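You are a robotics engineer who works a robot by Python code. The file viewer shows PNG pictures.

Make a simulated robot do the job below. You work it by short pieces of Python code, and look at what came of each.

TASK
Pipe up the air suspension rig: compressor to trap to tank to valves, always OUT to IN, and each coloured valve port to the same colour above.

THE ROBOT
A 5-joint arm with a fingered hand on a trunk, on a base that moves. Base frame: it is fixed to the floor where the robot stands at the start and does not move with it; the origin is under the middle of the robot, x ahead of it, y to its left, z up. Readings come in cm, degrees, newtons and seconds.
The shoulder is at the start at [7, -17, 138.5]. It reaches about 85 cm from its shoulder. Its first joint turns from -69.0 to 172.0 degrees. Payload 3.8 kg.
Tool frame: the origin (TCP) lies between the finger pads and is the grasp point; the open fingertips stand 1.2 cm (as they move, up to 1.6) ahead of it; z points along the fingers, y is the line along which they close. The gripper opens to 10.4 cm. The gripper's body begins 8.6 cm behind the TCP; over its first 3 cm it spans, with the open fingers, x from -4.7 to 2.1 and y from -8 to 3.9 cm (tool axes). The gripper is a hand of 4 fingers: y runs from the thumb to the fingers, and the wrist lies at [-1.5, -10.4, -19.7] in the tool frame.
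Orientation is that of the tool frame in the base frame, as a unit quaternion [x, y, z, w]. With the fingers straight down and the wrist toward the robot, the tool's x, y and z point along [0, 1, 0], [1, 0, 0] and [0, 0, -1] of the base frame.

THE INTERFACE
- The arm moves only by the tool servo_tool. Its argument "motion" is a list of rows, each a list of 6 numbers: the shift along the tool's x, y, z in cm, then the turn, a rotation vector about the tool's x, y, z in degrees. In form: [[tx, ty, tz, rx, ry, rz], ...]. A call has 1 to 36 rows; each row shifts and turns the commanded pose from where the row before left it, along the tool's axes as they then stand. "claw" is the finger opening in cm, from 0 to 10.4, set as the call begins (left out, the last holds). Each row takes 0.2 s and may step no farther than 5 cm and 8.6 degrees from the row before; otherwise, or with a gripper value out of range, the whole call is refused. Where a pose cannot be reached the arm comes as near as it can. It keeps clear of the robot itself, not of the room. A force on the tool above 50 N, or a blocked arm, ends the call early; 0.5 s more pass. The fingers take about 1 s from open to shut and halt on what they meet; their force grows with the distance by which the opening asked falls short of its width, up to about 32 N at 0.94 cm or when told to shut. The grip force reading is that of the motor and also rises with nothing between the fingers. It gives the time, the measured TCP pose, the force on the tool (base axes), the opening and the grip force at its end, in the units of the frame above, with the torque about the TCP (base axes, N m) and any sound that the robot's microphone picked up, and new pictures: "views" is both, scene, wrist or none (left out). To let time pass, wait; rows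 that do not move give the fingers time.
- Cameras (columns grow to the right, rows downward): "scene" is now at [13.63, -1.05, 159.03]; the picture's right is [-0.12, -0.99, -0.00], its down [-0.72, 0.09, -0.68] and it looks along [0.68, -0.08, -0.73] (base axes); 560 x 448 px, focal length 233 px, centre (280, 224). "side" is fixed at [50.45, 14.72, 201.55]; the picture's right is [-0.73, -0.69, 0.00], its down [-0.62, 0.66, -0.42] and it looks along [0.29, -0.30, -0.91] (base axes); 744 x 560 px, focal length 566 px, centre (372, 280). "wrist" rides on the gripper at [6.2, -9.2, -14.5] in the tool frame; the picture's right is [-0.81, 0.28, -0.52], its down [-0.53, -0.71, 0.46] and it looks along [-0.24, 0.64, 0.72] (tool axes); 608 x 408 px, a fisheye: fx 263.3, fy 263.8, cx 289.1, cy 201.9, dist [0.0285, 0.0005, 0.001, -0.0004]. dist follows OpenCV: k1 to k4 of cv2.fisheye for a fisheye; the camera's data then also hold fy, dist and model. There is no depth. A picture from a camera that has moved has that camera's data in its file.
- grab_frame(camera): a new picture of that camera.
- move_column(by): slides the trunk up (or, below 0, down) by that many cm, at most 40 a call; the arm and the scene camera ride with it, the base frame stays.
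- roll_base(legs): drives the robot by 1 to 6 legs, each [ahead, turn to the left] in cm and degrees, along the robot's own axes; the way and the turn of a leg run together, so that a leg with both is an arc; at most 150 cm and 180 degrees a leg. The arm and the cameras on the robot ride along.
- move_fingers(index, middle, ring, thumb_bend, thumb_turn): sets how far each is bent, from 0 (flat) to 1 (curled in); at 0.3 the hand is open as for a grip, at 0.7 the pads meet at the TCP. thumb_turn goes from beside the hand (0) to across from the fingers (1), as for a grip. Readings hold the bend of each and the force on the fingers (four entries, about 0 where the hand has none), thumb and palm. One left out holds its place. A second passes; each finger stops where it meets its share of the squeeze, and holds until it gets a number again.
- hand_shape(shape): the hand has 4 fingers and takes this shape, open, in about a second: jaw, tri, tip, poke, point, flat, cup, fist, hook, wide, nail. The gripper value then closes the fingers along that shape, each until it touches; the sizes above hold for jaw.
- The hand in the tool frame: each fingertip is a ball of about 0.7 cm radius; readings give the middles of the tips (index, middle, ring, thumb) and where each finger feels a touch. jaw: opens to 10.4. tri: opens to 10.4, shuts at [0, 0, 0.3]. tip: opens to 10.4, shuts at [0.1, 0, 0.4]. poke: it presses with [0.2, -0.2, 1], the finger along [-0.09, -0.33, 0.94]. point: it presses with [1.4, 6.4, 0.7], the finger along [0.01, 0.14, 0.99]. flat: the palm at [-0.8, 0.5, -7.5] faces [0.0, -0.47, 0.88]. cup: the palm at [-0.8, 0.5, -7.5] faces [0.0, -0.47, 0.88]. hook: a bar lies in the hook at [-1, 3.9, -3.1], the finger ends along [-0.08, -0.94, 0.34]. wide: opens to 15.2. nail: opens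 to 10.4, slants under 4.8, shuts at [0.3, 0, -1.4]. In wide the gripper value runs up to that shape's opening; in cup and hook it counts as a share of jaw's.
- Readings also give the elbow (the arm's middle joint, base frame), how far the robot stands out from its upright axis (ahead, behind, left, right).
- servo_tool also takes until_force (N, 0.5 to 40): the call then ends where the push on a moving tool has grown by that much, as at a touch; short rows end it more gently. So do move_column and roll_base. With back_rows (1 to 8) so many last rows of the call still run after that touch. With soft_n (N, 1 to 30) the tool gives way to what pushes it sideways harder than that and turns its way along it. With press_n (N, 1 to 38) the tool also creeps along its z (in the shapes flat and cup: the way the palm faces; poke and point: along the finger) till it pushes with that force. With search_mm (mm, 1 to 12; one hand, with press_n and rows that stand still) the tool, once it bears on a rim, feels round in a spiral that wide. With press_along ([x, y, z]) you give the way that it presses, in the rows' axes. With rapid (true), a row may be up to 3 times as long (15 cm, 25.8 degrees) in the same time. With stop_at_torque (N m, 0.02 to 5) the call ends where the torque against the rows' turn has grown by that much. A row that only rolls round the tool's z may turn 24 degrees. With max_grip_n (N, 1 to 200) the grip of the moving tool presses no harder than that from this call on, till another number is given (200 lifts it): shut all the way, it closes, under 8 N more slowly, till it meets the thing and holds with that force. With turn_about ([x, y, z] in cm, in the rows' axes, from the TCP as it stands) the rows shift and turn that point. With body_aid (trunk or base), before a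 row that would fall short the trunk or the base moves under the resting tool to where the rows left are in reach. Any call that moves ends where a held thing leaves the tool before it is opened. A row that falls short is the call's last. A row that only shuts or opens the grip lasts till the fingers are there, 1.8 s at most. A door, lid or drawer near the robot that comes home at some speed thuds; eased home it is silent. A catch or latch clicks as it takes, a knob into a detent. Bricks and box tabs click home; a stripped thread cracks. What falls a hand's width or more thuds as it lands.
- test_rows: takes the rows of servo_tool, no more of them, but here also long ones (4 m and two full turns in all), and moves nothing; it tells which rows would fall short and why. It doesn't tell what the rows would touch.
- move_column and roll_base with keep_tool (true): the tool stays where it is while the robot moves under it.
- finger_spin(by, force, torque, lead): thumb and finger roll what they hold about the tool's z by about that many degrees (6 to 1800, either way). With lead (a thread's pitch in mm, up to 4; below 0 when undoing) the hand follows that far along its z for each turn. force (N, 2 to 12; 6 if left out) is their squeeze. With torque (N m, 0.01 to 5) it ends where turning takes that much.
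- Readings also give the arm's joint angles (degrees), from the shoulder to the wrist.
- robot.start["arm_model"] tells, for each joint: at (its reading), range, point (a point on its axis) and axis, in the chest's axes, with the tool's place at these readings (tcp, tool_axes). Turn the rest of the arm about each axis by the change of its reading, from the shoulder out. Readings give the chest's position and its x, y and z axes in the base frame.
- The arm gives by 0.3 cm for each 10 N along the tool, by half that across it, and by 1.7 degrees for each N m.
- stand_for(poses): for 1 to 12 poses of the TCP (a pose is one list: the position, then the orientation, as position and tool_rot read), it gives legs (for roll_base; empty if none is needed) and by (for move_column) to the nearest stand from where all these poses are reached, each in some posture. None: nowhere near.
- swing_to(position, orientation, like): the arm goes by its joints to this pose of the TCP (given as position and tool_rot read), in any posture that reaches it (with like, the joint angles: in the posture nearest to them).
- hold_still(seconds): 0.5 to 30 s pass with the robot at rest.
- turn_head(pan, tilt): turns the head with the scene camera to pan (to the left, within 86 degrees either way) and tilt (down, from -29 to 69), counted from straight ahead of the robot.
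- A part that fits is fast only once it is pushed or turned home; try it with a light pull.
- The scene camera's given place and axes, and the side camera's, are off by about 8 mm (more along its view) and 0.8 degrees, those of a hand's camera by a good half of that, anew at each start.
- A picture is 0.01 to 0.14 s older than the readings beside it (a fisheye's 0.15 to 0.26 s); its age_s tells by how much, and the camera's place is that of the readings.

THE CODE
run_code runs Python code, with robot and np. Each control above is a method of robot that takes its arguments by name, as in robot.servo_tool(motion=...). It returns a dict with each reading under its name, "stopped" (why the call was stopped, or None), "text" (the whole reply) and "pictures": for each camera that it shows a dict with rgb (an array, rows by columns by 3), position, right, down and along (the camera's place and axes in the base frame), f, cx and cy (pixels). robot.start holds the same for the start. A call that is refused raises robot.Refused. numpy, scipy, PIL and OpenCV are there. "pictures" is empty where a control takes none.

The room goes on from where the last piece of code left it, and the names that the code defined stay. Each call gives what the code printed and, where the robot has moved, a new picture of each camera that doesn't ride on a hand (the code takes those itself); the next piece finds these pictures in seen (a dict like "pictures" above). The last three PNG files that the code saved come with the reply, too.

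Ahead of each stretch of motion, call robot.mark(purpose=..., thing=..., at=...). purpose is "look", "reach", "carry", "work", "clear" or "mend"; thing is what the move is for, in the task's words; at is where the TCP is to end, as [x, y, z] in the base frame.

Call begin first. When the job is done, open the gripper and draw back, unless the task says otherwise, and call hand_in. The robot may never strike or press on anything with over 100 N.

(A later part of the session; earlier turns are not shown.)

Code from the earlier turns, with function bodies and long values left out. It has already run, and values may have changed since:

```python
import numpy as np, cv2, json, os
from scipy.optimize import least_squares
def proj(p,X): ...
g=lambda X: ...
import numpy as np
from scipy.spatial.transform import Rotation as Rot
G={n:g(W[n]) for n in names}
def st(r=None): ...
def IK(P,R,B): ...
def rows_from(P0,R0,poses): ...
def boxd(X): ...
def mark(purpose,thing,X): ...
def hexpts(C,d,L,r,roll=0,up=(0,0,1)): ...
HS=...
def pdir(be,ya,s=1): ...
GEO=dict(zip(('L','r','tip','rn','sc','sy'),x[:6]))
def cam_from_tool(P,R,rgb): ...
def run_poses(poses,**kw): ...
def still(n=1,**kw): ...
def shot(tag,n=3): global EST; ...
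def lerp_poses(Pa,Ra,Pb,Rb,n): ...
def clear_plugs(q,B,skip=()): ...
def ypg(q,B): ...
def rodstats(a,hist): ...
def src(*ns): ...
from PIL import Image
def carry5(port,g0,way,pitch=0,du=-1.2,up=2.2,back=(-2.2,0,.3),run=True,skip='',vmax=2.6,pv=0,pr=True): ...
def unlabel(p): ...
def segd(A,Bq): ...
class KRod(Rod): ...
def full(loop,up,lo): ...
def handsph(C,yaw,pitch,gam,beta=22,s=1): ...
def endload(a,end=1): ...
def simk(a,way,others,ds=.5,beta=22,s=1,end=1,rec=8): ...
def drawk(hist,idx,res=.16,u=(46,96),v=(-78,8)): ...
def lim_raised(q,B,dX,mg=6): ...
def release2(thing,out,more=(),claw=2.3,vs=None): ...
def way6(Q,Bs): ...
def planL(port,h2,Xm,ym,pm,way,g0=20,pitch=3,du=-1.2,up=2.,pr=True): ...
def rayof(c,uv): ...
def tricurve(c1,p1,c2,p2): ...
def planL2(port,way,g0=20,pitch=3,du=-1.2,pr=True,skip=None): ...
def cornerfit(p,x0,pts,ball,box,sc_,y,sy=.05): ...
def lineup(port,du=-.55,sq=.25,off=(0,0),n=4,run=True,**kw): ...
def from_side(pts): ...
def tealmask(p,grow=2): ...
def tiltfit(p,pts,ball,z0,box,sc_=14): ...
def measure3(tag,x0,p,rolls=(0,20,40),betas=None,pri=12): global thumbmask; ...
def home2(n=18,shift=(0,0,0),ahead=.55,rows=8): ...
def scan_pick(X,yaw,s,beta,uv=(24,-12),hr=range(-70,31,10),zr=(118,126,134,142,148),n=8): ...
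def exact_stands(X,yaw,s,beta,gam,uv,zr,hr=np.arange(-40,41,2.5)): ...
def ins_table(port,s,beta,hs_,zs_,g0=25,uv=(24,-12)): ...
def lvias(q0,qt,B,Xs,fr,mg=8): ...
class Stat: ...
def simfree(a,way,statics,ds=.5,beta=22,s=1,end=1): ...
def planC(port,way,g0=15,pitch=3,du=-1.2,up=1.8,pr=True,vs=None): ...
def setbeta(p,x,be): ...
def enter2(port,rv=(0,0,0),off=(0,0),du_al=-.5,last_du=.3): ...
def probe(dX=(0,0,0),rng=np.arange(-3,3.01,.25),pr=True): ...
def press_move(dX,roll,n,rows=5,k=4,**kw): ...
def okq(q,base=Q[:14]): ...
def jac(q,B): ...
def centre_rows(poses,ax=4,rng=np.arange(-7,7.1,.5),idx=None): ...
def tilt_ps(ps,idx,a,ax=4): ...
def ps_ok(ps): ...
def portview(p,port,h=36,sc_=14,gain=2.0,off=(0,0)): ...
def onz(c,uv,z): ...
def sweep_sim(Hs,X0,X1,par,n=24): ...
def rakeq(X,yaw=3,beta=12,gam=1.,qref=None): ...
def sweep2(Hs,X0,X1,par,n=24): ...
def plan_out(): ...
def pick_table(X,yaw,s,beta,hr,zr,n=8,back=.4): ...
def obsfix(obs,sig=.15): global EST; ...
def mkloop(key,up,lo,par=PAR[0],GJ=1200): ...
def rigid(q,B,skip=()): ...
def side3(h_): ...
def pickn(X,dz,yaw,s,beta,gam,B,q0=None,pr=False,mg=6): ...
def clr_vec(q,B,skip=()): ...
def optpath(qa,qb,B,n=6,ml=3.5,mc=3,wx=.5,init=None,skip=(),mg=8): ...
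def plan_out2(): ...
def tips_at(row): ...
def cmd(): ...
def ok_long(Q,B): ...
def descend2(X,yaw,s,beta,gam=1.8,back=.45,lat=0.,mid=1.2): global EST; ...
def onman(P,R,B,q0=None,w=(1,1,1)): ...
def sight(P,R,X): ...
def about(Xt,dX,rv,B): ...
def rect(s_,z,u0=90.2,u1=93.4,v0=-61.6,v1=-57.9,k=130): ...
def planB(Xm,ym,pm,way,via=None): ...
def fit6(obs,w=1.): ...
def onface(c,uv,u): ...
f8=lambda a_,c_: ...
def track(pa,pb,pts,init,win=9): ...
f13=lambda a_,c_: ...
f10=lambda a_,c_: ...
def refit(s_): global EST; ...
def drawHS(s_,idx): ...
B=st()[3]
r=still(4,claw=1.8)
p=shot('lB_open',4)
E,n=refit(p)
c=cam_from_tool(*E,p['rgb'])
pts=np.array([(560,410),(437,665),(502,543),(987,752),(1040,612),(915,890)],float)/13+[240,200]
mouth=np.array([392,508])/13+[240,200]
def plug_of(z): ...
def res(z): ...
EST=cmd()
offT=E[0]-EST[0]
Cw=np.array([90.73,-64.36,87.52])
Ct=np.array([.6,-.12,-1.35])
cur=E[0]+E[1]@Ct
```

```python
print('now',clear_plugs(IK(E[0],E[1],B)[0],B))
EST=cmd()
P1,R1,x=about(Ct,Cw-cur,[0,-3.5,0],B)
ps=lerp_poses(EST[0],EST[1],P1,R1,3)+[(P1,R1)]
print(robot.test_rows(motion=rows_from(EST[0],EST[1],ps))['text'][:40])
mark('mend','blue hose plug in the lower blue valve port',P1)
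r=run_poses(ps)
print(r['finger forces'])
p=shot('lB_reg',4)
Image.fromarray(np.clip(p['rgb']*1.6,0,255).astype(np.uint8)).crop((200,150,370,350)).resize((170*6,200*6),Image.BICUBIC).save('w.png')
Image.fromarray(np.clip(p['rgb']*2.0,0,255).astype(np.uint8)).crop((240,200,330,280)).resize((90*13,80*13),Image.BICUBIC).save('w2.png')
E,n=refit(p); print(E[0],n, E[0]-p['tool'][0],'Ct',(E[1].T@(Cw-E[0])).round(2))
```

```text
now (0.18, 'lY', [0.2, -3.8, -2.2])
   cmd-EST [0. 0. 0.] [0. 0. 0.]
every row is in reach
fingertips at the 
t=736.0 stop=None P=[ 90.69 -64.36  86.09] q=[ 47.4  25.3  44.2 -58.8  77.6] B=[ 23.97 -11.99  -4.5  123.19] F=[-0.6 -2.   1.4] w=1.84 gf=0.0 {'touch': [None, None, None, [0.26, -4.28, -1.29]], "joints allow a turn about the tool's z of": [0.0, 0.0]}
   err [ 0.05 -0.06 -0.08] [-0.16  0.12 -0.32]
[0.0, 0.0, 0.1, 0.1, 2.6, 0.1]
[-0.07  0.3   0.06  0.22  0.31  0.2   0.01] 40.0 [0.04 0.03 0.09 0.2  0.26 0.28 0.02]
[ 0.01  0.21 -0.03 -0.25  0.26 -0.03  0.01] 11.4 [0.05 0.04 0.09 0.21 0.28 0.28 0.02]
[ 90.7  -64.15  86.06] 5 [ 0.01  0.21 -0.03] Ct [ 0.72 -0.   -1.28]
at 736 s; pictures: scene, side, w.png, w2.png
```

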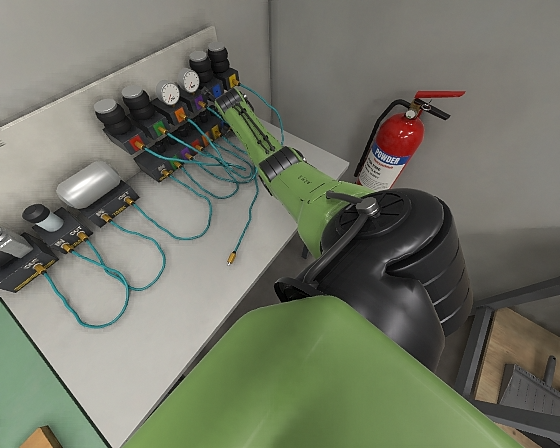

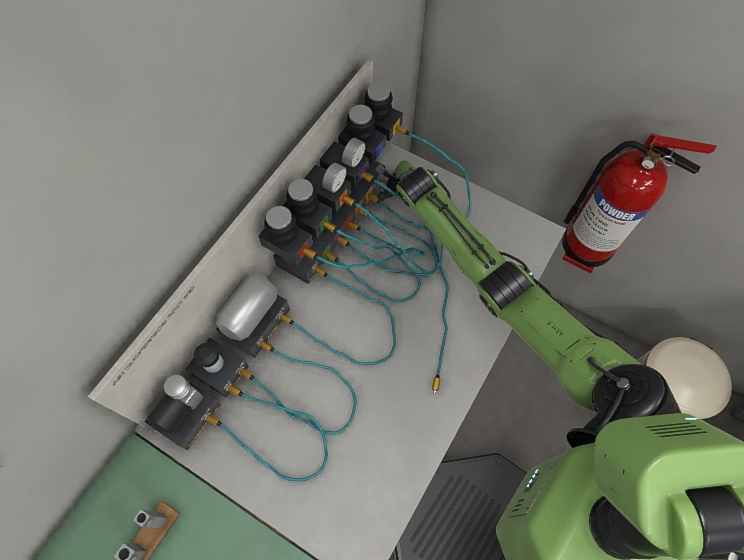

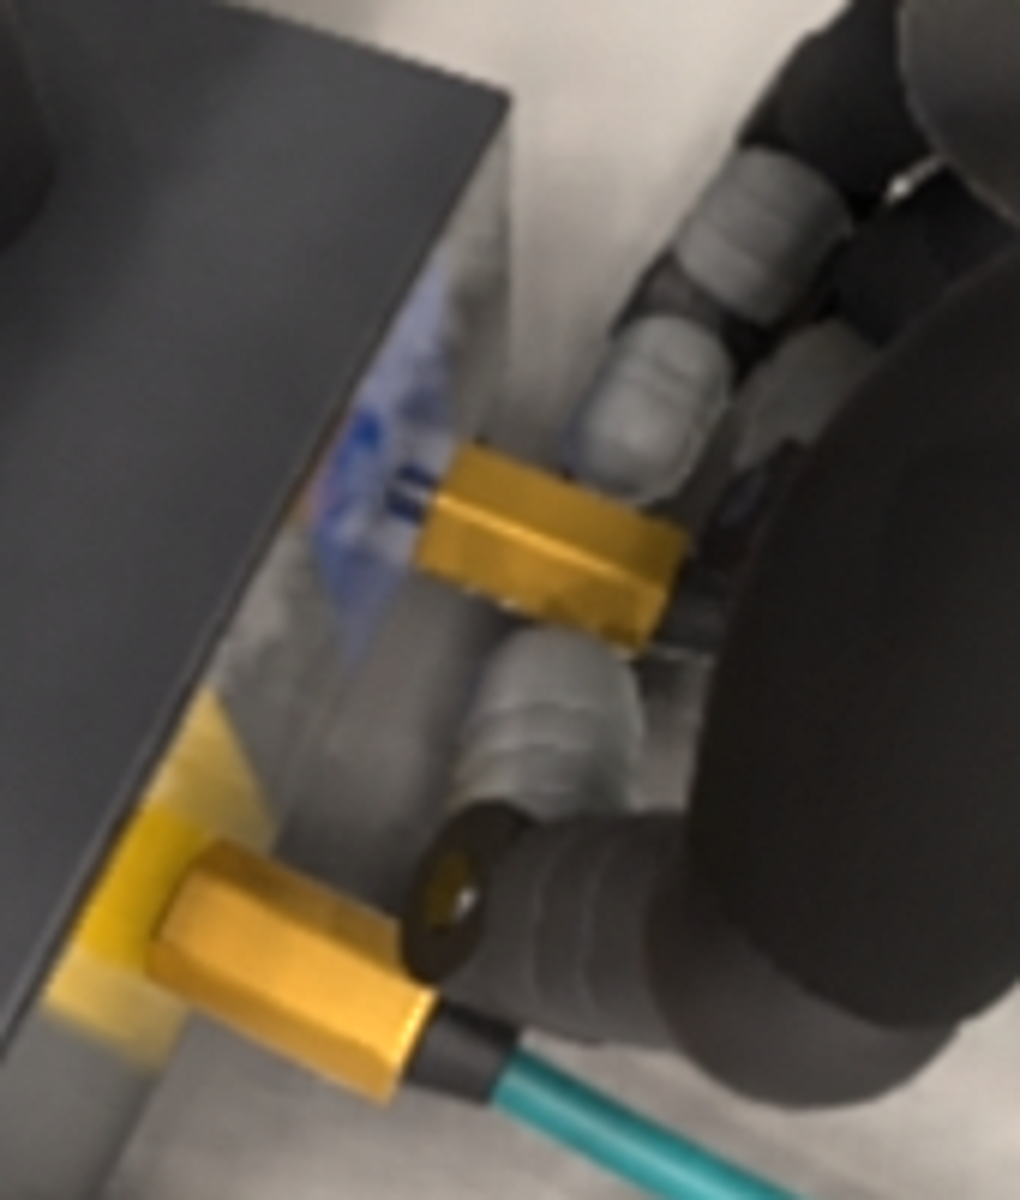

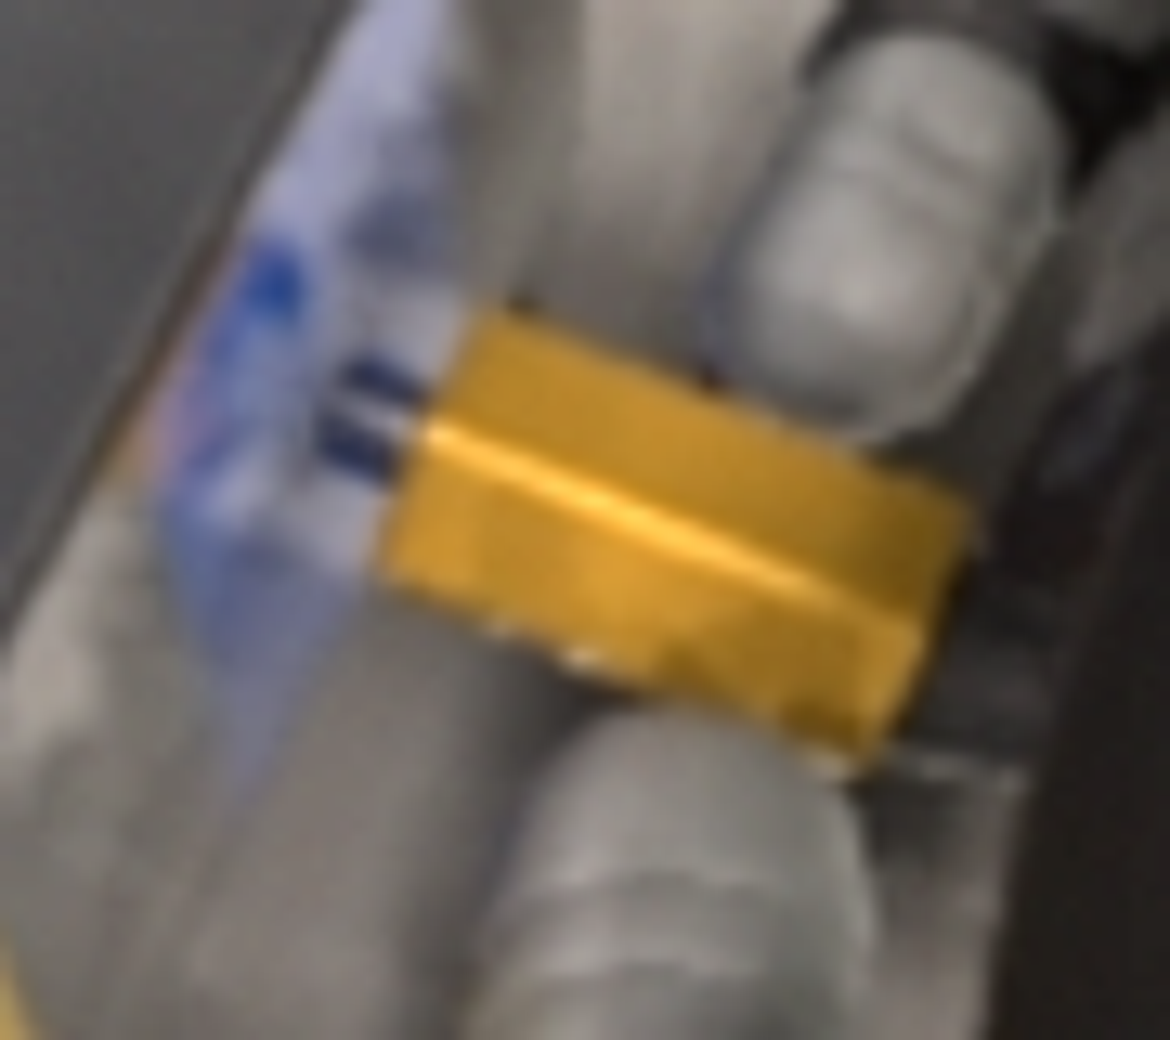

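```python
c1,pts1,mouth1=c,pts,mouth
c2=cam_from_tool(*E,p['rgb'])
pts2=np.array([(492,305),(378,570),(425,428),(925,632),(980,510),(865,770)],float)/13+[240,200]
mouth2=np.array([335,408])/13+[240,200]
print('port proj',(proj(c2,G['lB'])-[240,200])*13)
def res1(z,c,pts,mouth):
    C,d=plug_of(z); H_=proj(c,hexpts(C,d,GEO['L'],GEO['r'],z[3])); D=pts[:,None]-H_[None]; k=np.linalg.norm(D,axis=-1).argmin(1)
    return np.r_[(D[np.arange(len(pts)),k]/.5).ravel(),z[4]/.06,z[5]/.08,(proj(c,G['lB']+[0,z[4],z[5]])-mouth)/.8]
for ro in (0,15,30):
  for pi in (-5,5):
    so=least_squares(res1,[.6,pi,0,ro,0,0],args=(c2,pts2,mouth2)); C,d=plug_of(so.x)
    print(so.x.round(2),round(so.cost,1),np.sqrt(np.diag(np.linalg.inv(so.jac.T@so.jac))).round(2),'C',C.round(2),'Ctool',(E[1].T@(C-E[0])).round(2))
print(E[1].round(3))
# reference: the seated yellow plug
im=np.array(Image.fromarray(np.clip(p['rgb']*1.6,0,255).astype(np.uint8)).crop((210,200,330,350)).resize((120*8,150*8),Image.BICUBIC))
f=lambda X:tuple(int(round(v)) for v in (proj(c2,X)-[210,200])*8)
for nm,gap,ro in (('lB',.5,10),('lY',0.02,35)):
    for X in hexpts(G[nm]-[gap+1.195,0,0],[1,0,0],GEO['L'],GEO['r'],ro): cv2.circle(im,f(X),3,(255,0,0),-1)
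Image.fromarray(im).save('w.png')
```

```text
port proj [317.3  408.12]
[ 0.53  7.19  2.21  5.65 -0.09  0.01] 6.9 [0.02 1.9  0.87 1.95 0.03 0.06] C [ 90.72 -64.47  87.4 ] Ctool [ 0.65  0.12 -1.2 ]
[ 0.54  4.73  0.78  1.36 -0.01  0.11] 16.4 [0.04 3.3  1.57 3.24 0.04 0.06] C [ 90.71 -64.34  87.58] Ctool [ 0.73 -0.03 -1.34]
[ 0.56  5.48  1.52 10.54 -0.07 -0.04] 3.9 [0.02 1.66 0.91 1.87 0.03 0.06] C [ 90.69 -64.42  87.4 ] Ctool [ 0.63  0.07 -1.21]
[ 0.56  5.48  1.52 10.54 -0.07 -0.04] 3.9 [0.02 1.66 0.91 1.87 0.03 0.06] C [ 90.69 -64.42  87.4 ] Ctool [ 0.63  0.07 -1.21]
[ 0.56  5.48  1.52 10.54 -0.07 -0.04] 3.9 [0.02 1.66 0.91 1.87 0.03 0.06] C [ 90.69 -64.42  87.4 ] Ctool [ 0.63  0.07 -1.21]
[ 0.56  5.48  1.52 10.54 -0.07 -0.04] 3.9 [0.02 1.66 0.91 1.87 0.03 0.06] C [ 90.69 -64.42  87.4 ] Ctool [ 0.63  0.07 -1.21]
[[ 0.88  0.1   0.47]
 [ 0.02 -0.98  0.17]
 [ 0.48 -0.14 -0.87]]
at 736 s; pictures: w.png
```

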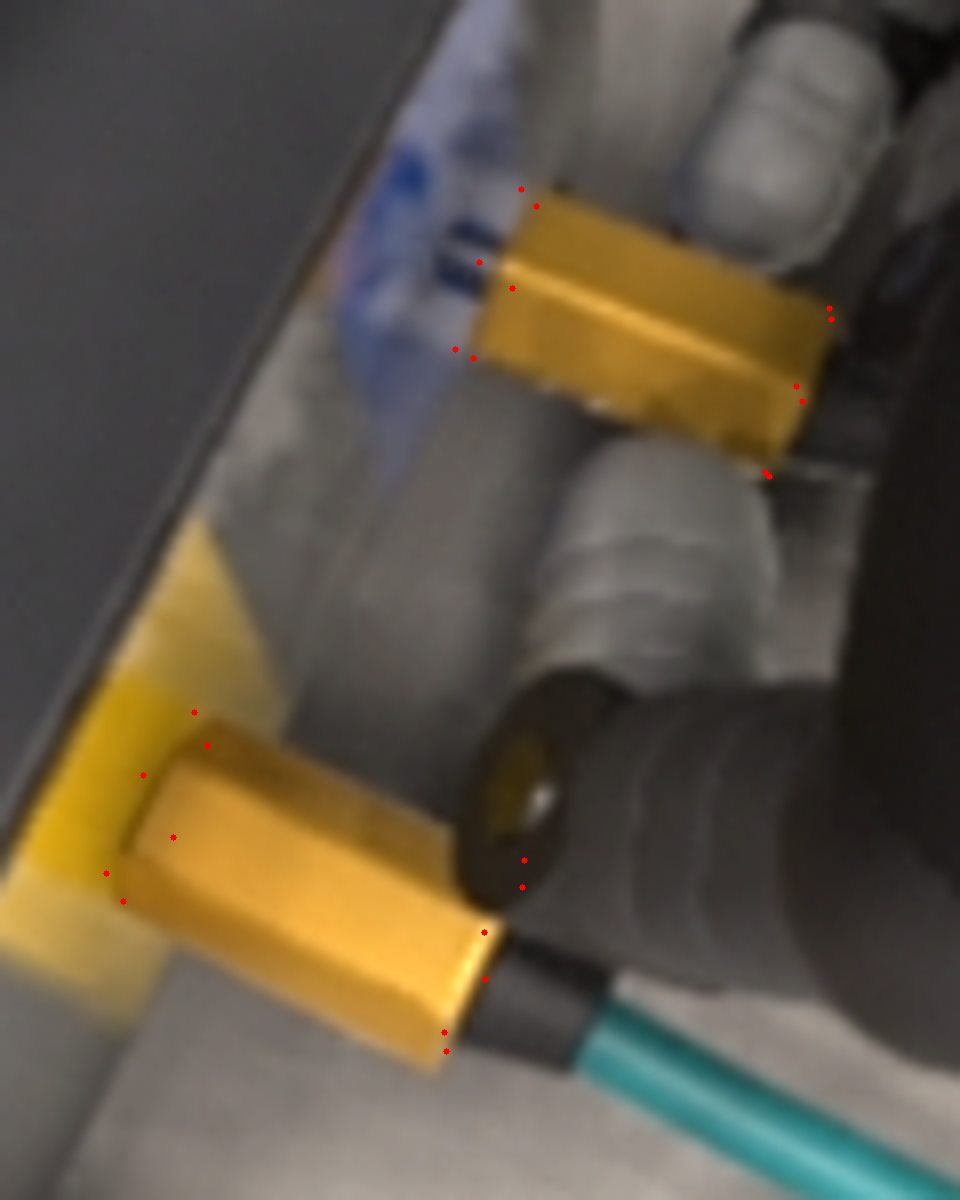

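```python
EST=cmd()
P1,R1,x=about(Ct,[.08,-.17,-.10],[0,0,0],B); print(x)
r=run_poses([(P1,R1)]*2)
print(r['finger forces'])
EST=cmd()
r=still(6,claw=0,max_grip_n=200)
print(r['fingertips'],r['finger forces'],r['wrist_torque'],g(r['mean force']).round(1))
p=shot('lB_reg2',4)
Image.fromarray(np.clip(p['rgb']*2.0,0,255).astype(np.uint8)).crop((240,200,330,280)).resize((90*13,80*13),Image.BICUBIC).save('w2.png')
E,n=refit(p); print(E[0],n, E[0]-p['tool'][0],'Ct',(E[1].T@(Cw-E[0])).round(2))
```

```text
cmd-EST [ 0.02 -0.    0.06] [ 0.06 -0.02  0.18]
[ 0.08 -0.    0.01]
t=736.6 stop=None P=[ 90.97 -64.4   86.1 ] q=[ 48.2  25.2  42.6 -58.   77.2] B=[ 23.89 -12.08  -4.51 123.38] F=[-3.2 -1.3  2.3] w=1.75 gf=0.1 {'touch': [None, [-1.11, 0.22, -2.36], None, [0.02, -4.4, -1.22]], "joints allow a turn about the tool's z of": [0.0, 0.0]}
   err [0.23 0.07 0.01] [-0.18  0.07 -0.05]
[0.0, 0.7, 0.0, 0.0, 3.7, 0.0]
   cmd-EST [-0.07 -0.04  0.02] [ 0.06 -0.02  0.03]
t=738.4 stop=None P=[ 90.83 -64.39  85.96] q=[ 47.8  25.4  43.2 -58.4  77.4] B=[ 23.97 -12.02  -4.48 123.14] F=[2.4 0.7 0.6] w=0.84 gf=32.2 {'mean force': [0.94, 0.0, 0.63], 'touch': [[0.38, 0.74, -1.45], None, None, [0.23, -0.75, -1.41]], "joints allow a turn about the tool's z of": [0.0, 0.0]}
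[[0.4, 0.97, -1.52], [-0.85, -0.36, -5.81], [-2.49, -0.46, -6.47], [0.31, -1.21, -1.6]] [26.4, 0.0, 0.1, 0.0, 26.4, 0.0] [0.03, 0.13, -0.02] [ 0.9 -0.2  0.6]
[-0.09  0.35 -0.01  0.61  0.29  0.18  0.02] 61.8 [0.04 0.03 0.08 0.2  0.26 0.28 0.02]
[-0.06  0.31  0.03  0.11  0.1  -0.03 -0.  ] 2.2 [0.05 0.04 0.09 0.22 0.28 0.29 0.02]
[ 90.77 -64.09  85.99] 4 [-0.06  0.31  0.03] Ct [ 0.69  0.04 -1.39]
at 738 s; pictures: scene, side, w2.png
```

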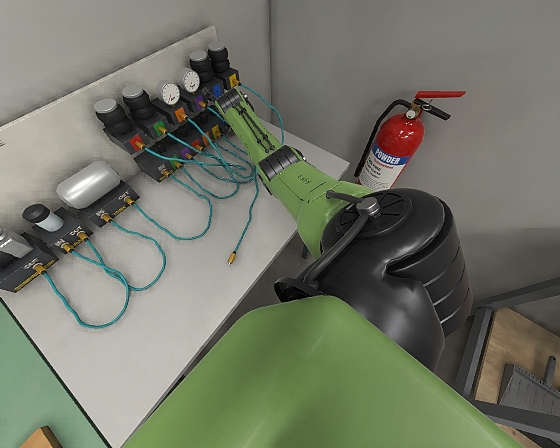

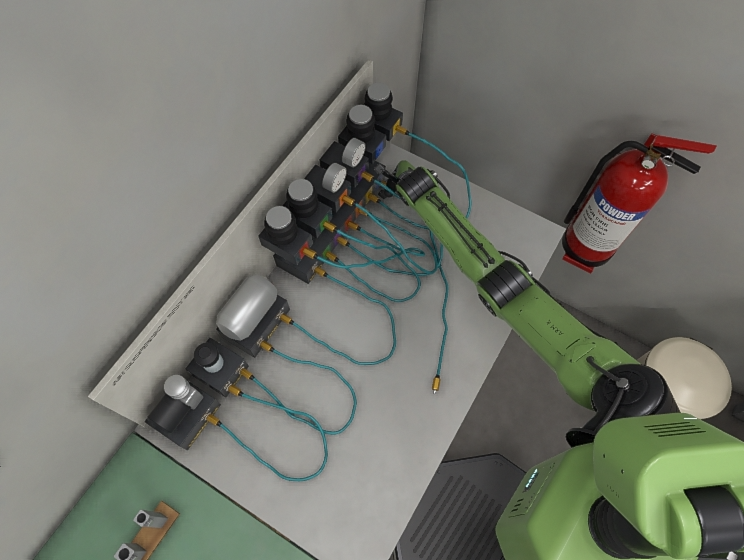

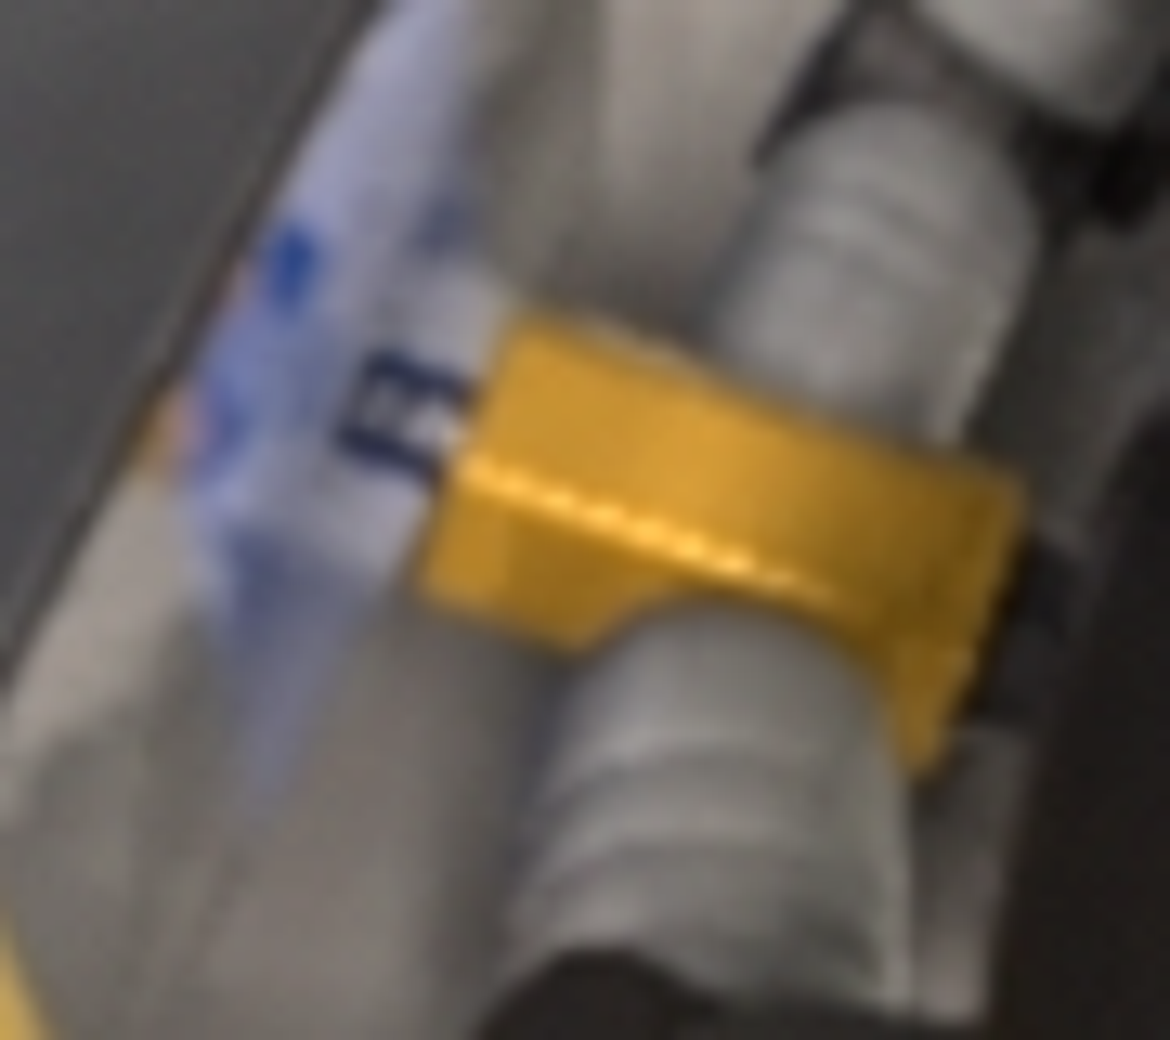

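```python
c3=cam_from_tool(*E,p['rgb'])
pts3=np.array([(522,302),(415,585),(455,468),(1030,483),(925,782),(965,660)],float)/13+[240,200]
mouth3=np.array([352,402])/13+[240,200]
print('port proj',(proj(c3,G['lB'])-[240,200])*13)
for ro in (0,15,30,45):
  for pi in (-5,5):
    so=least_squares(res1,[.6,pi,0,ro,0,0],args=(c3,pts3,mouth3)); C,d=plug_of(so.x)
    print(so.x.round(2),round(so.cost,1),np.sqrt(np.diag(np.linalg.inv(so.jac.T@so.jac))).round(2),'C',C.round(2),'Ctool',(E[1].T@(C-E[0])).round(2))
print(E[1].round(3))
x=cornerfit(p,[.6,-.1,-1.45,26,0,0],np.array([(522,302),(415,585),(455,468),(1030,483),(925,782),(965,660)]),None,(240,200),13,-.1)
print((E[1]@pdir(x[3],x[4])).round(3), E[0]+E[1]@x[:3])
```

```text
port proj [336.16 396.22]
[ 0.68  4.06  2.9  -5.75 -0.01  0.02] 6.0 [0.02 1.66 0.74 1.7  0.03 0.06] C [ 90.56 -64.42  87.49] Ctool [ 0.53  0.08 -1.45]
[ 0.7   2.82  1.58 -4.3  -0.05  0.02] 9.6 [0.02 1.79 0.84 1.94 0.03 0.06] C [ 90.54 -64.41  87.53] Ctool [ 0.53  0.06 -1.5 ]
[ 0.67  4.26  2.66 17.84  0.02  0.08] 15.1 [0.02 1.61 0.93 1.85 0.03 0.06] C [ 90.57 -64.37  87.55] Ctool [ 0.57  0.03 -1.49]
[ 0.65  8.41  3.39 10.42  0.03  0.05] 26.8 [0.01 1.74 1.06 2.02 0.03 0.06] C [ 90.61 -64.39  87.38] Ctool [ 0.52  0.08 -1.33]
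[ 0.67  4.26  2.66 17.84  0.02  0.08] 15.1 [0.02 1.61 0.93 1.85 0.03 0.06] C [ 90.57 -64.37  87.55] Ctool [ 0.57  0.03 -1.49]
[ 0.65  8.41  3.39 10.42  0.03  0.05] 26.8 [0.01 1.74 1.06 2.02 0.03 0.06] C [ 90.61 -64.39  87.38] Ctool [ 0.52  0.08 -1.33]
[ 0.68  4.06  2.9  54.25 -0.01  0.02] 6.0 [0.02 1.66 0.74 1.7  0.03 0.06] C [ 90.56 -64.42  87.49] Ctool [ 0.53  0.08 -1.45]
[ 0.71  1.93  2.44 70.72  0.05 -0.04] 21.6 [0.01 1.25 0.84 1.8  0.03 0.06] C [ 90.53 -64.34  87.51] Ctool [ 0.51  0.   -1.47]
[[ 0.88  0.1   0.47]
 [ 0.02 -0.98  0.18]
 [ 0.48 -0.15 -0.86]]
   cornerfit [ 0.63 -0.08 -1.68 23.66  2.04 45.34] cost 2.8 sd [0.03 0.04 0.07 1.92 1.15 2.05]
[0.99 0.05 0.09] [ 90.53 -64.3   87.76]
at 738 s; pictures: none, as the robot has not moved
```

```python
EST=cmd()
Cn=np.array([90.56,-64.42,87.49]); dn=plug_of([.68,4,2.9,0,0,0])[1]
Ctn=E[1].T@(Cn-E[0]); dtn=E[1].T@dn; Xm=Ctn+dtn*(1.195+.68); print(Ctn,dtn,Xm)
offT=E[0]-EST[0]; print('offT',offT, 'meas-cmd',st()[0]-EST[0])
for a,yw in ((4,-3),(4,-2),(3,-2),(3,-3),(4,0),(2,-2)):
    P1,R1,x=about(Xm,[0,0,0],[0,a,yw],B)
    d1=R1@dtn
    print((a,yw),x.round(2),IK(P1,R1,B)[0].round(1),'lean',np.degrees(np.arcsin(R1[2,0])).round(1),'gam',np.degrees(np.arcsin(R1[1,2])).round(1),'pitch,yaw',np.degrees([np.arcsin(d1[2]),np.arctan2(d1[1],d1[0])]).round(1))
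    P2=G['lB']-[1.2,0,0]-R1@Ctn
    X=P2+HS[:,:3]@R1.T; D=boxd(X)-HS[:,3:4]; print('   home',[(i,int(D[i].argmin()),round(float(D[i].min()),2)) for i in range(len(HS)) if D[i].min()<1.2])
```

```text
cmd-EST [-0.07 -0.04 -0.01] [ 0.08 -0.1   0.12]
[ 0.53  0.08 -1.46] [0.91 0.04 0.41] [ 2.23  0.16 -0.68]
offT [ 0.07  0.41 -0.02] meas-cmd [ 0.13  0.1  -0.05]
(4, -3) [ 4.34 -0.31  0.31] [ 55.7  24.8  31.1 -58.9  76.5] lean 25.1 gam 13.3 pitch,yaw [0.7 0.5]
   home [(2, 9, 0.29), (9, 9, 0.77), (17, 13, 0.12)]
(4, -2) [ 3.57 -0.24  0.26] [ 55.2  24.9  31.8 -58.7  75.6] lean 25.1 gam 13.0 pitch,yaw [0.7 1.5]
   home [(2, 9, 0.25), (9, 9, 0.83), (17, 13, 0.22)]
(3, -2) [ 2.98 -0.18  0.22] [ 53.7  24.9  34.2 -58.6  76.4] lean 26.1 gam 12.5 pitch,yaw [1.6 1.4]
   home [(2, 9, 0.24), (9, 9, 0.84), (17, 13, 0.48)]
(3, -3) [ 3.74 -0.23  0.27] [ 54.2  24.8  33.5 -58.9  77.3] lean 26.0 gam 12.7 pitch,yaw [1.6 0.4]
   home [(2, 9, 0.29), (9, 9, 0.78), (17, 13, 0.38)]
(4, 0) [ 2.03 -0.13  0.15] [ 54.3  25.   33.2 -58.2  73.8] lean 25.1 gam 12.5 pitch,yaw [0.6 3.4]
   home [(1, 9, 1.1), (2, 9, 0.15), (9, 9, 0.94), (17, 13, 0.43)]
(2, -2) [ 2.44 -0.13  0.18] [ 52.4  24.9  36.2 -58.4  77.2] lean 27.0 gam 11.9 pitch,yaw [2.5 1.3]
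   home [(2, 9, 0.24), (9, 9, 0.86), (17, 13, 0.75)]
at 738 s; pictures: scene, side
```

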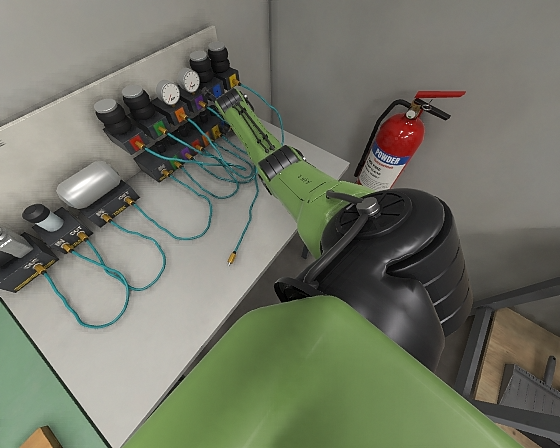

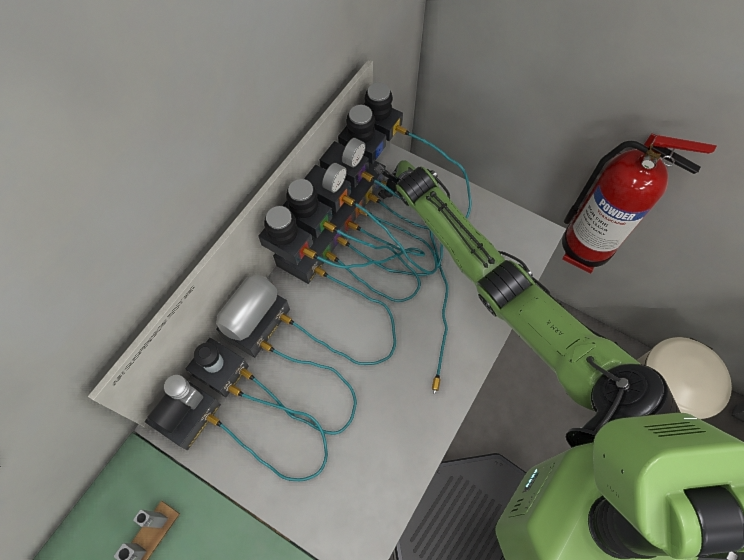

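```python
EST=cmd()
P1,R1,x=about(Xm,[.3,.06,.05],[0,3.2,-3],B)
ps=lerp_poses(EST[0],EST[1],P1,R1,4)+[(P1,R1)]*2
print(robot.test_rows(motion=rows_from(EST[0],EST[1],ps))['text'][:40])
mark('work','blue hose plug into the lower blue valve port',P1)
r=run_poses(ps)
print(r['fingertips'],r['finger forces'],r['wrist_torque'],g(r['mean force']).round(1))
p=shot('lB_lev',4)
Image.fromarray(np.clip(p['rgb']*2.0,0,255).astype(np.uint8)).crop((240,200,330,280)).resize((90*13,80*13),Image.BICUBIC).save('w2.png')
E,n=refit(p); print(E[0],n, E[0]-p['tool'][0],'C',(E[0]+E[1]@Ctn).round(2),(E[1]@dtn).round(3))
```

```text
cmd-EST [0. 0. 0.] [0. 0. 0.]
every row is in reach
fingertips at the 
t=739.7 stop=None P=[ 90.91 -64.44  86.04] q=[ 54.4  24.8  33.3 -59.7  77.7] B=[ 23.91 -12.13  -4.53 123.22] F=[-6.3 -0.7 -3. ] w=0.83 gf=31.9 {'mean force': [-5.72, -1.87, -2.21], 'touch': [[0.45, 0.55, -1.41], None, None, [0.08, -0.67, -1.47]], "joints allow a turn about the tool's z of": [0.0, 0.0]}
   err [-0.02 -0.2  -0.13] [ 0.06  0.21 -0.62]
[[0.4, 0.97, -1.52], [-0.85, -0.36, -5.81], [-2.49, -0.46, -6.47], [0.06, -1.15, -1.57]] [28.1, 0.0, 0.1, 0.0, 26.3, 0.0] [0.04, -0.07, -0.03] [-6.  -0.7 -2.2]
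[ 0.06  0.26 -0.05 -0.41  0.17  0.2   0.01] 6.9 [0.04 0.03 0.04 0.25 0.2  0.25 0.02]
[ 0.06  0.26 -0.05 -0.41  0.17  0.2   0.01] 6.9 [0.04 0.03 0.04 0.25 0.2  0.25 0.02]
[ 90.97 -64.18  85.99] 8 [ 0.06  0.26 -0.05] C [ 90.82 -64.61  87.47] [1.   0.   0.02]
at 740 s; pictures: scene, side, w2.png
```

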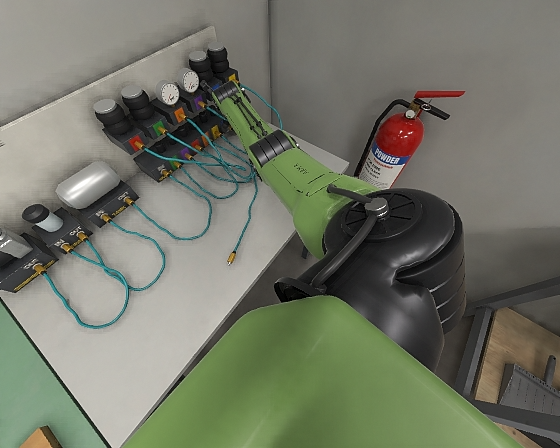

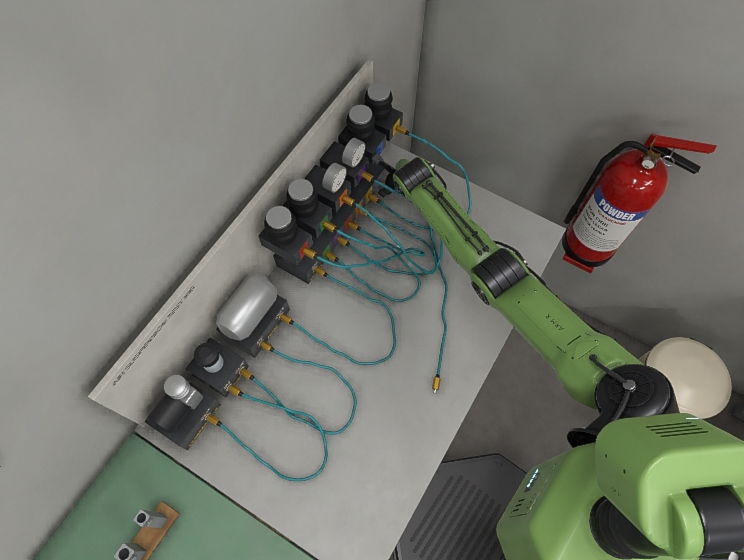

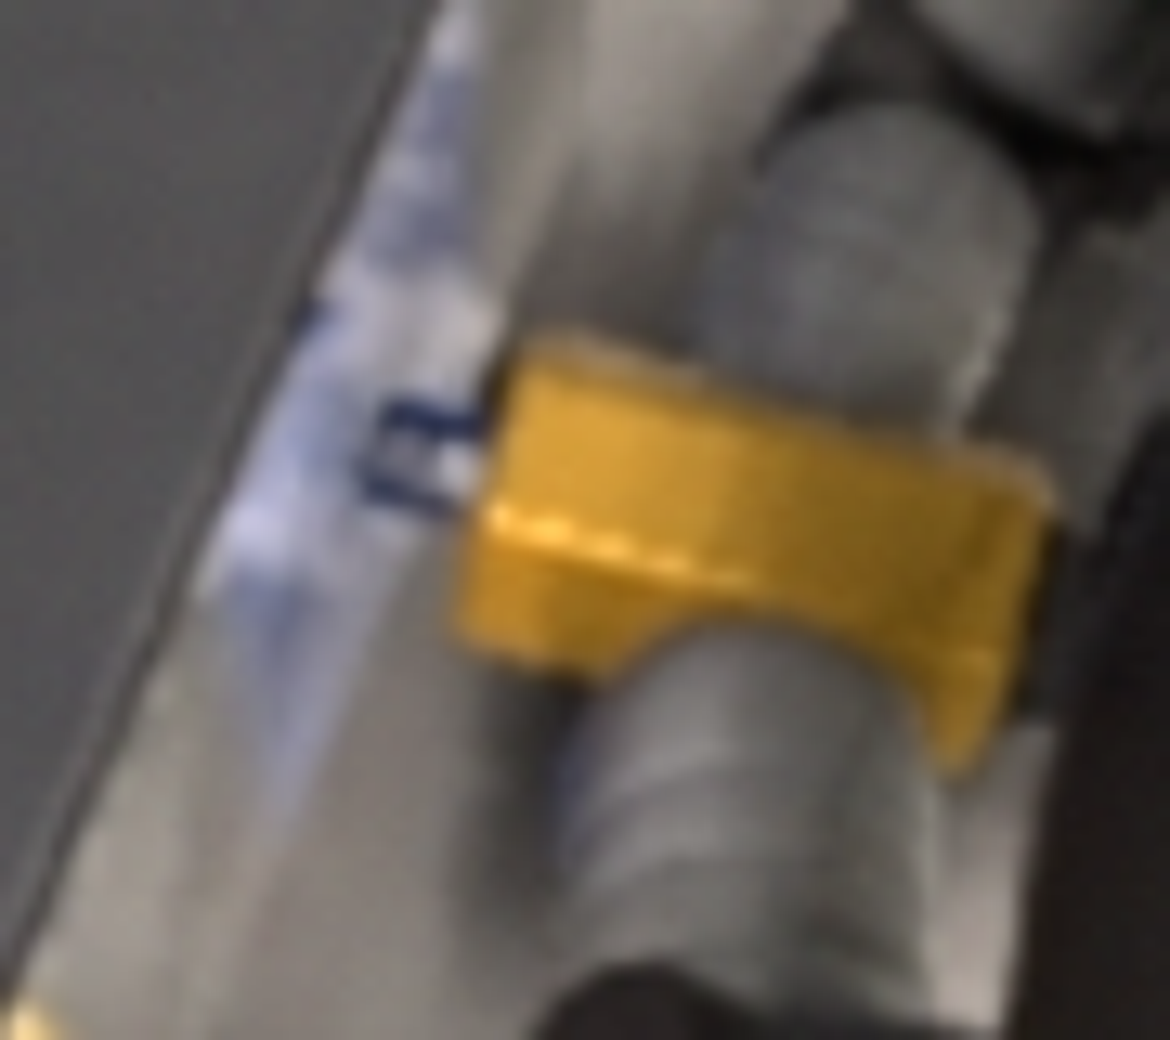

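```python
def portfit(p,E,P6,M,box=(240,200),sc=13,port='lB'):
    c_=cam_from_tool(*E,p['rgb']); pts_=np.array(P6,float)/sc+box; m_=np.array(M,float)/sc+box
    print('port proj',((proj(c_,G[port])-box)*sc).round()); out=[]
    for ro in (0,15,30,45):
      for pi in (-5,5):
        so=least_squares(res1,[.6,pi,0,ro,0,0],args=(c_,pts_,m_)); out.append((so.cost,so.x))
    out.sort(key=lambda a:a[0]); prev=None
    for cst,z in out[:6]:
        if prev is not None and abs(cst-prev)<.05: continue
        prev=cst; C,d=plug_of(z); print(z.round(2),round(cst,1),'C',C.round(2),'Ctool',(E[1].T@(C-E[0])).round(2),'dtool',(E[1].T@d).round(2))
    return out[0][1]
z=portfit(p,E,[(530,348),(457,640),(487,515),(1058,480),(965,778),(1005,662)],(378,448))
print('meas-cmd',st()[0]-cmd()[0])
```

```text
port proj [366. 461.]
[ 0.59 -0.08  4.7  20.59 -0.01  0.04] 5.8 C [ 90.66 -64.47  87.65] Ctool [ 0.45 -0.1  -1.65] dtool [ 0.89 -0.03  0.45]
   cmd-EST [0.04 0.05 0.13] [-0.01 -0.15  0.3 ]
meas-cmd [-0.03 -0.19 -0.17]
at 740 s; pictures: scene, side
```

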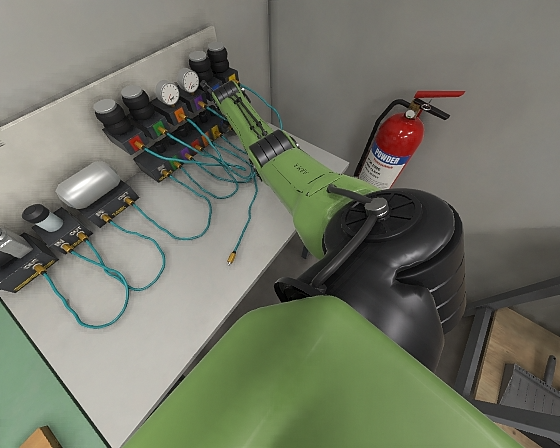

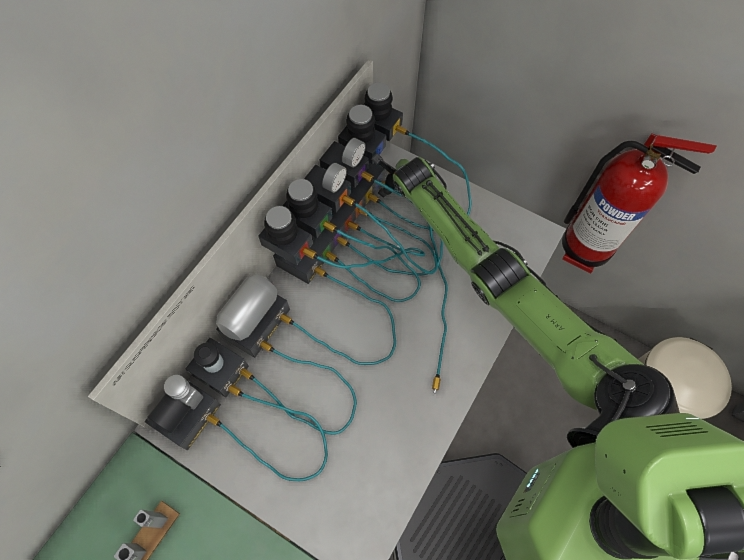

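```python
EST=cmd()
Xm=np.array([.45,-.1,-1.65])+np.array([.89,-.03,.45])*1.8
pa=about(Xm,[.05,.2,0],[0,0,-.5],B)[:2]
pb=about(Xm,[.25,.32,0],[0,0,-1],B)[:2]
ps=lerp_poses(EST[0],EST[1],*pa,2)+lerp_poses(*pa,*pb,2)+[pb]*2
r=run_poses(ps)
print(r['fingertips'],r['finger forces'],r['wrist_torque'],g(r['mean force']).round(1))
p=shot('lB_lev2',4)
Image.fromarray(np.clip(p['rgb']*2.0,0,255).astype(np.uint8)).crop((240,200,330,280)).resize((90*13,80*13),Image.BICUBIC).save('w2.png')
E,n=refit(p); print(E[0],n, E[0]-p['tool'][0])
```

```text
cmd-EST [0.04 0.05 0.13] [-0.01 -0.15  0.3 ]
t=741.4 stop=None P=[ 91.06 -64.25  85.88] q=[ 56.   24.6  30.5 -59.2  78.5] B=[ 23.89 -11.98  -4.5  123.26] F=[-10.1  -3.3  -2.1] w=0.77 gf=32.5 {'mean force': [-8.69, -5.92, -1.44], 'touch': [[0.42, 0.74, -1.54], None, None, [0.08, -0.58, -1.48]], "joints allow a turn about the tool's z of": [0.0, 0.0]}
   err [-0.13 -0.38 -0.33] [ 0.04  0.52 -0.57]
[[0.47, 1.1, -1.49], [-0.85, -0.36, -5.81], [-2.49, -0.46, -6.47], [0.06, -1.15, -1.57]] [29.0, 0.0, 0.1, 0.0, 26.1, 0.0] [0.05, -0.12, -0.09] [-9.7 -4.  -1.4]
[ 0.04  0.29  0.01 -0.25  0.05  0.14  0.  ] 4.5 [0.04 0.03 0.04 0.25 0.19 0.25 0.02]
[ 0.04  0.29  0.01 -0.25  0.05  0.14  0.  ] 4.5 [0.04 0.03 0.04 0.25 0.19 0.25 0.02]
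[ 91.1  -63.96  85.89] 8 [0.04 0.29 0.01]
at 741 s; pictures: scene, side, w2.png
```

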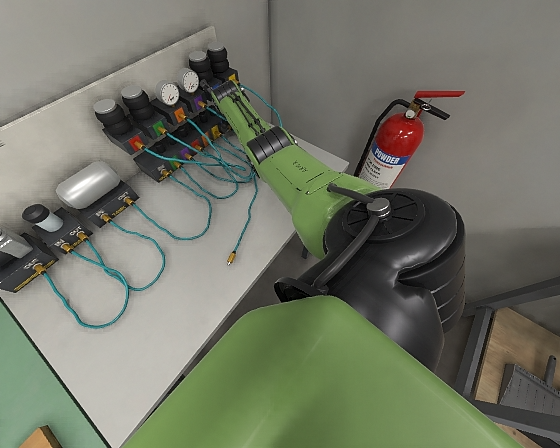

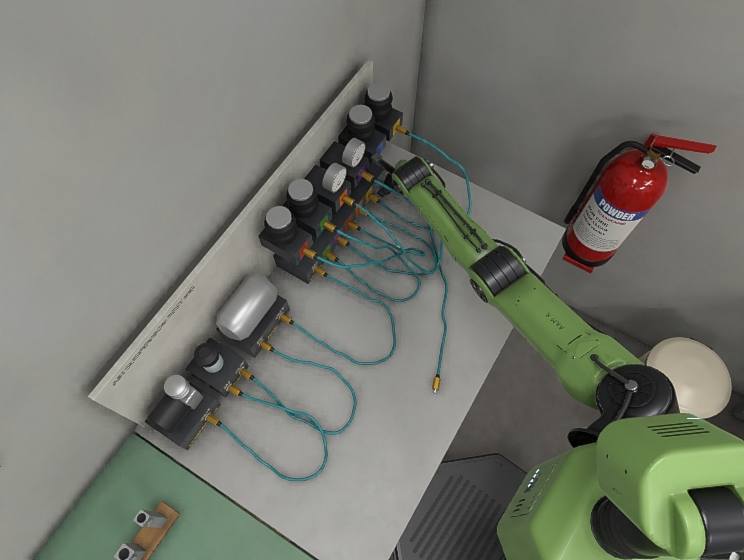

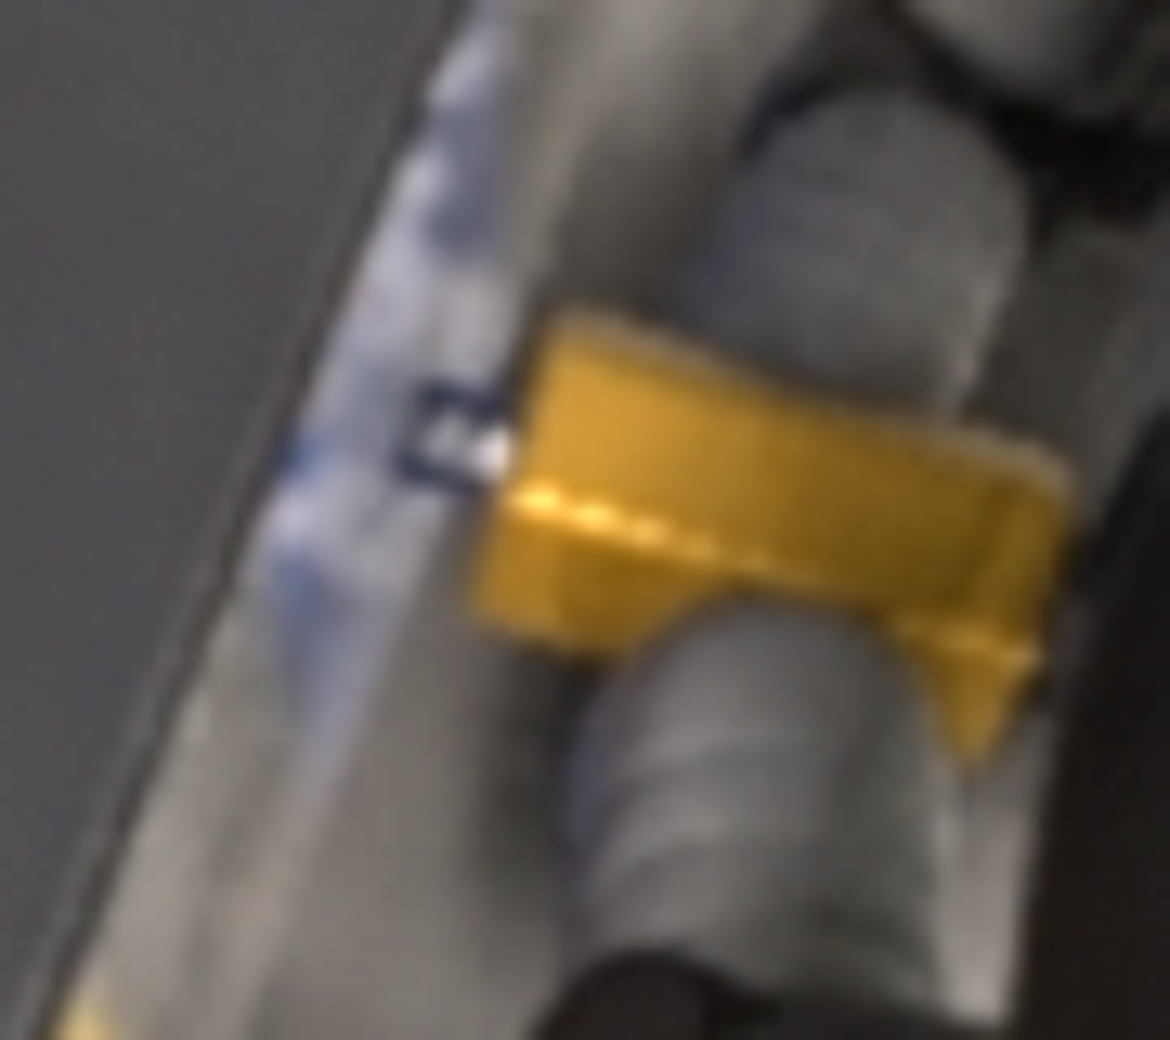

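```python
z=portfit(p,E,[(557,322),(472,612),(512,495),(1080,478),(975,772),(1042,660)],(415,432))
X=E[0]+HS[:,:3]@E[1].T; D=boxd(X)-HS[:,3:4]; print([(i,int(D[i].argmin()),round(float(D[i].min()),2)) for i in range(len(HS)) if D[i].min()<1.5])
print(E[1].round(3))
Image.fromarray(np.clip(p['rgb']*1.6,0,255).astype(np.uint8)).crop((200,150,370,350)).resize((170*6,200*6),Image.BICUBIC).save('w.png')
```

```text
port proj [406. 432.]
[ 0.52  4.38  2.99 59.8  -0.02  0.01] 6.5 C [ 90.72 -64.42  87.48] Ctool [ 0.37  0.04 -1.66] dtool [ 0.93 -0.04  0.38]
[ 0.5   6.98  4.74 61.02 -0.    0.01] 9.9 C [ 90.76 -64.45  87.41] Ctool [ 0.38  0.1  -1.59] dtool [ 0.94 -0.08  0.34]
[ 0.51 -2.79  0.41 21.36  0.01  0.04] 10.7 C [ 90.73 -64.31  87.73] Ctool [ 0.48 -0.12 -1.85] dtool [0.88 0.04 0.48]
[ 0.52  2.55  1.74 15.09  0.04  0.03] 17.7 C [ 90.72 -64.33  87.56] Ctool [ 0.4  -0.07 -1.71] dtool [ 0.92 -0.01  0.4 ]
[(2, 9, 0.65), (7, 0, 1.29), (9, 9, 0.97), (17, 13, 0.34)]
[[ 0.9   0.03  0.43]
 [-0.08 -0.97  0.23]
 [ 0.43 -0.24 -0.87]]
at 741 s; pictures: w.png
```

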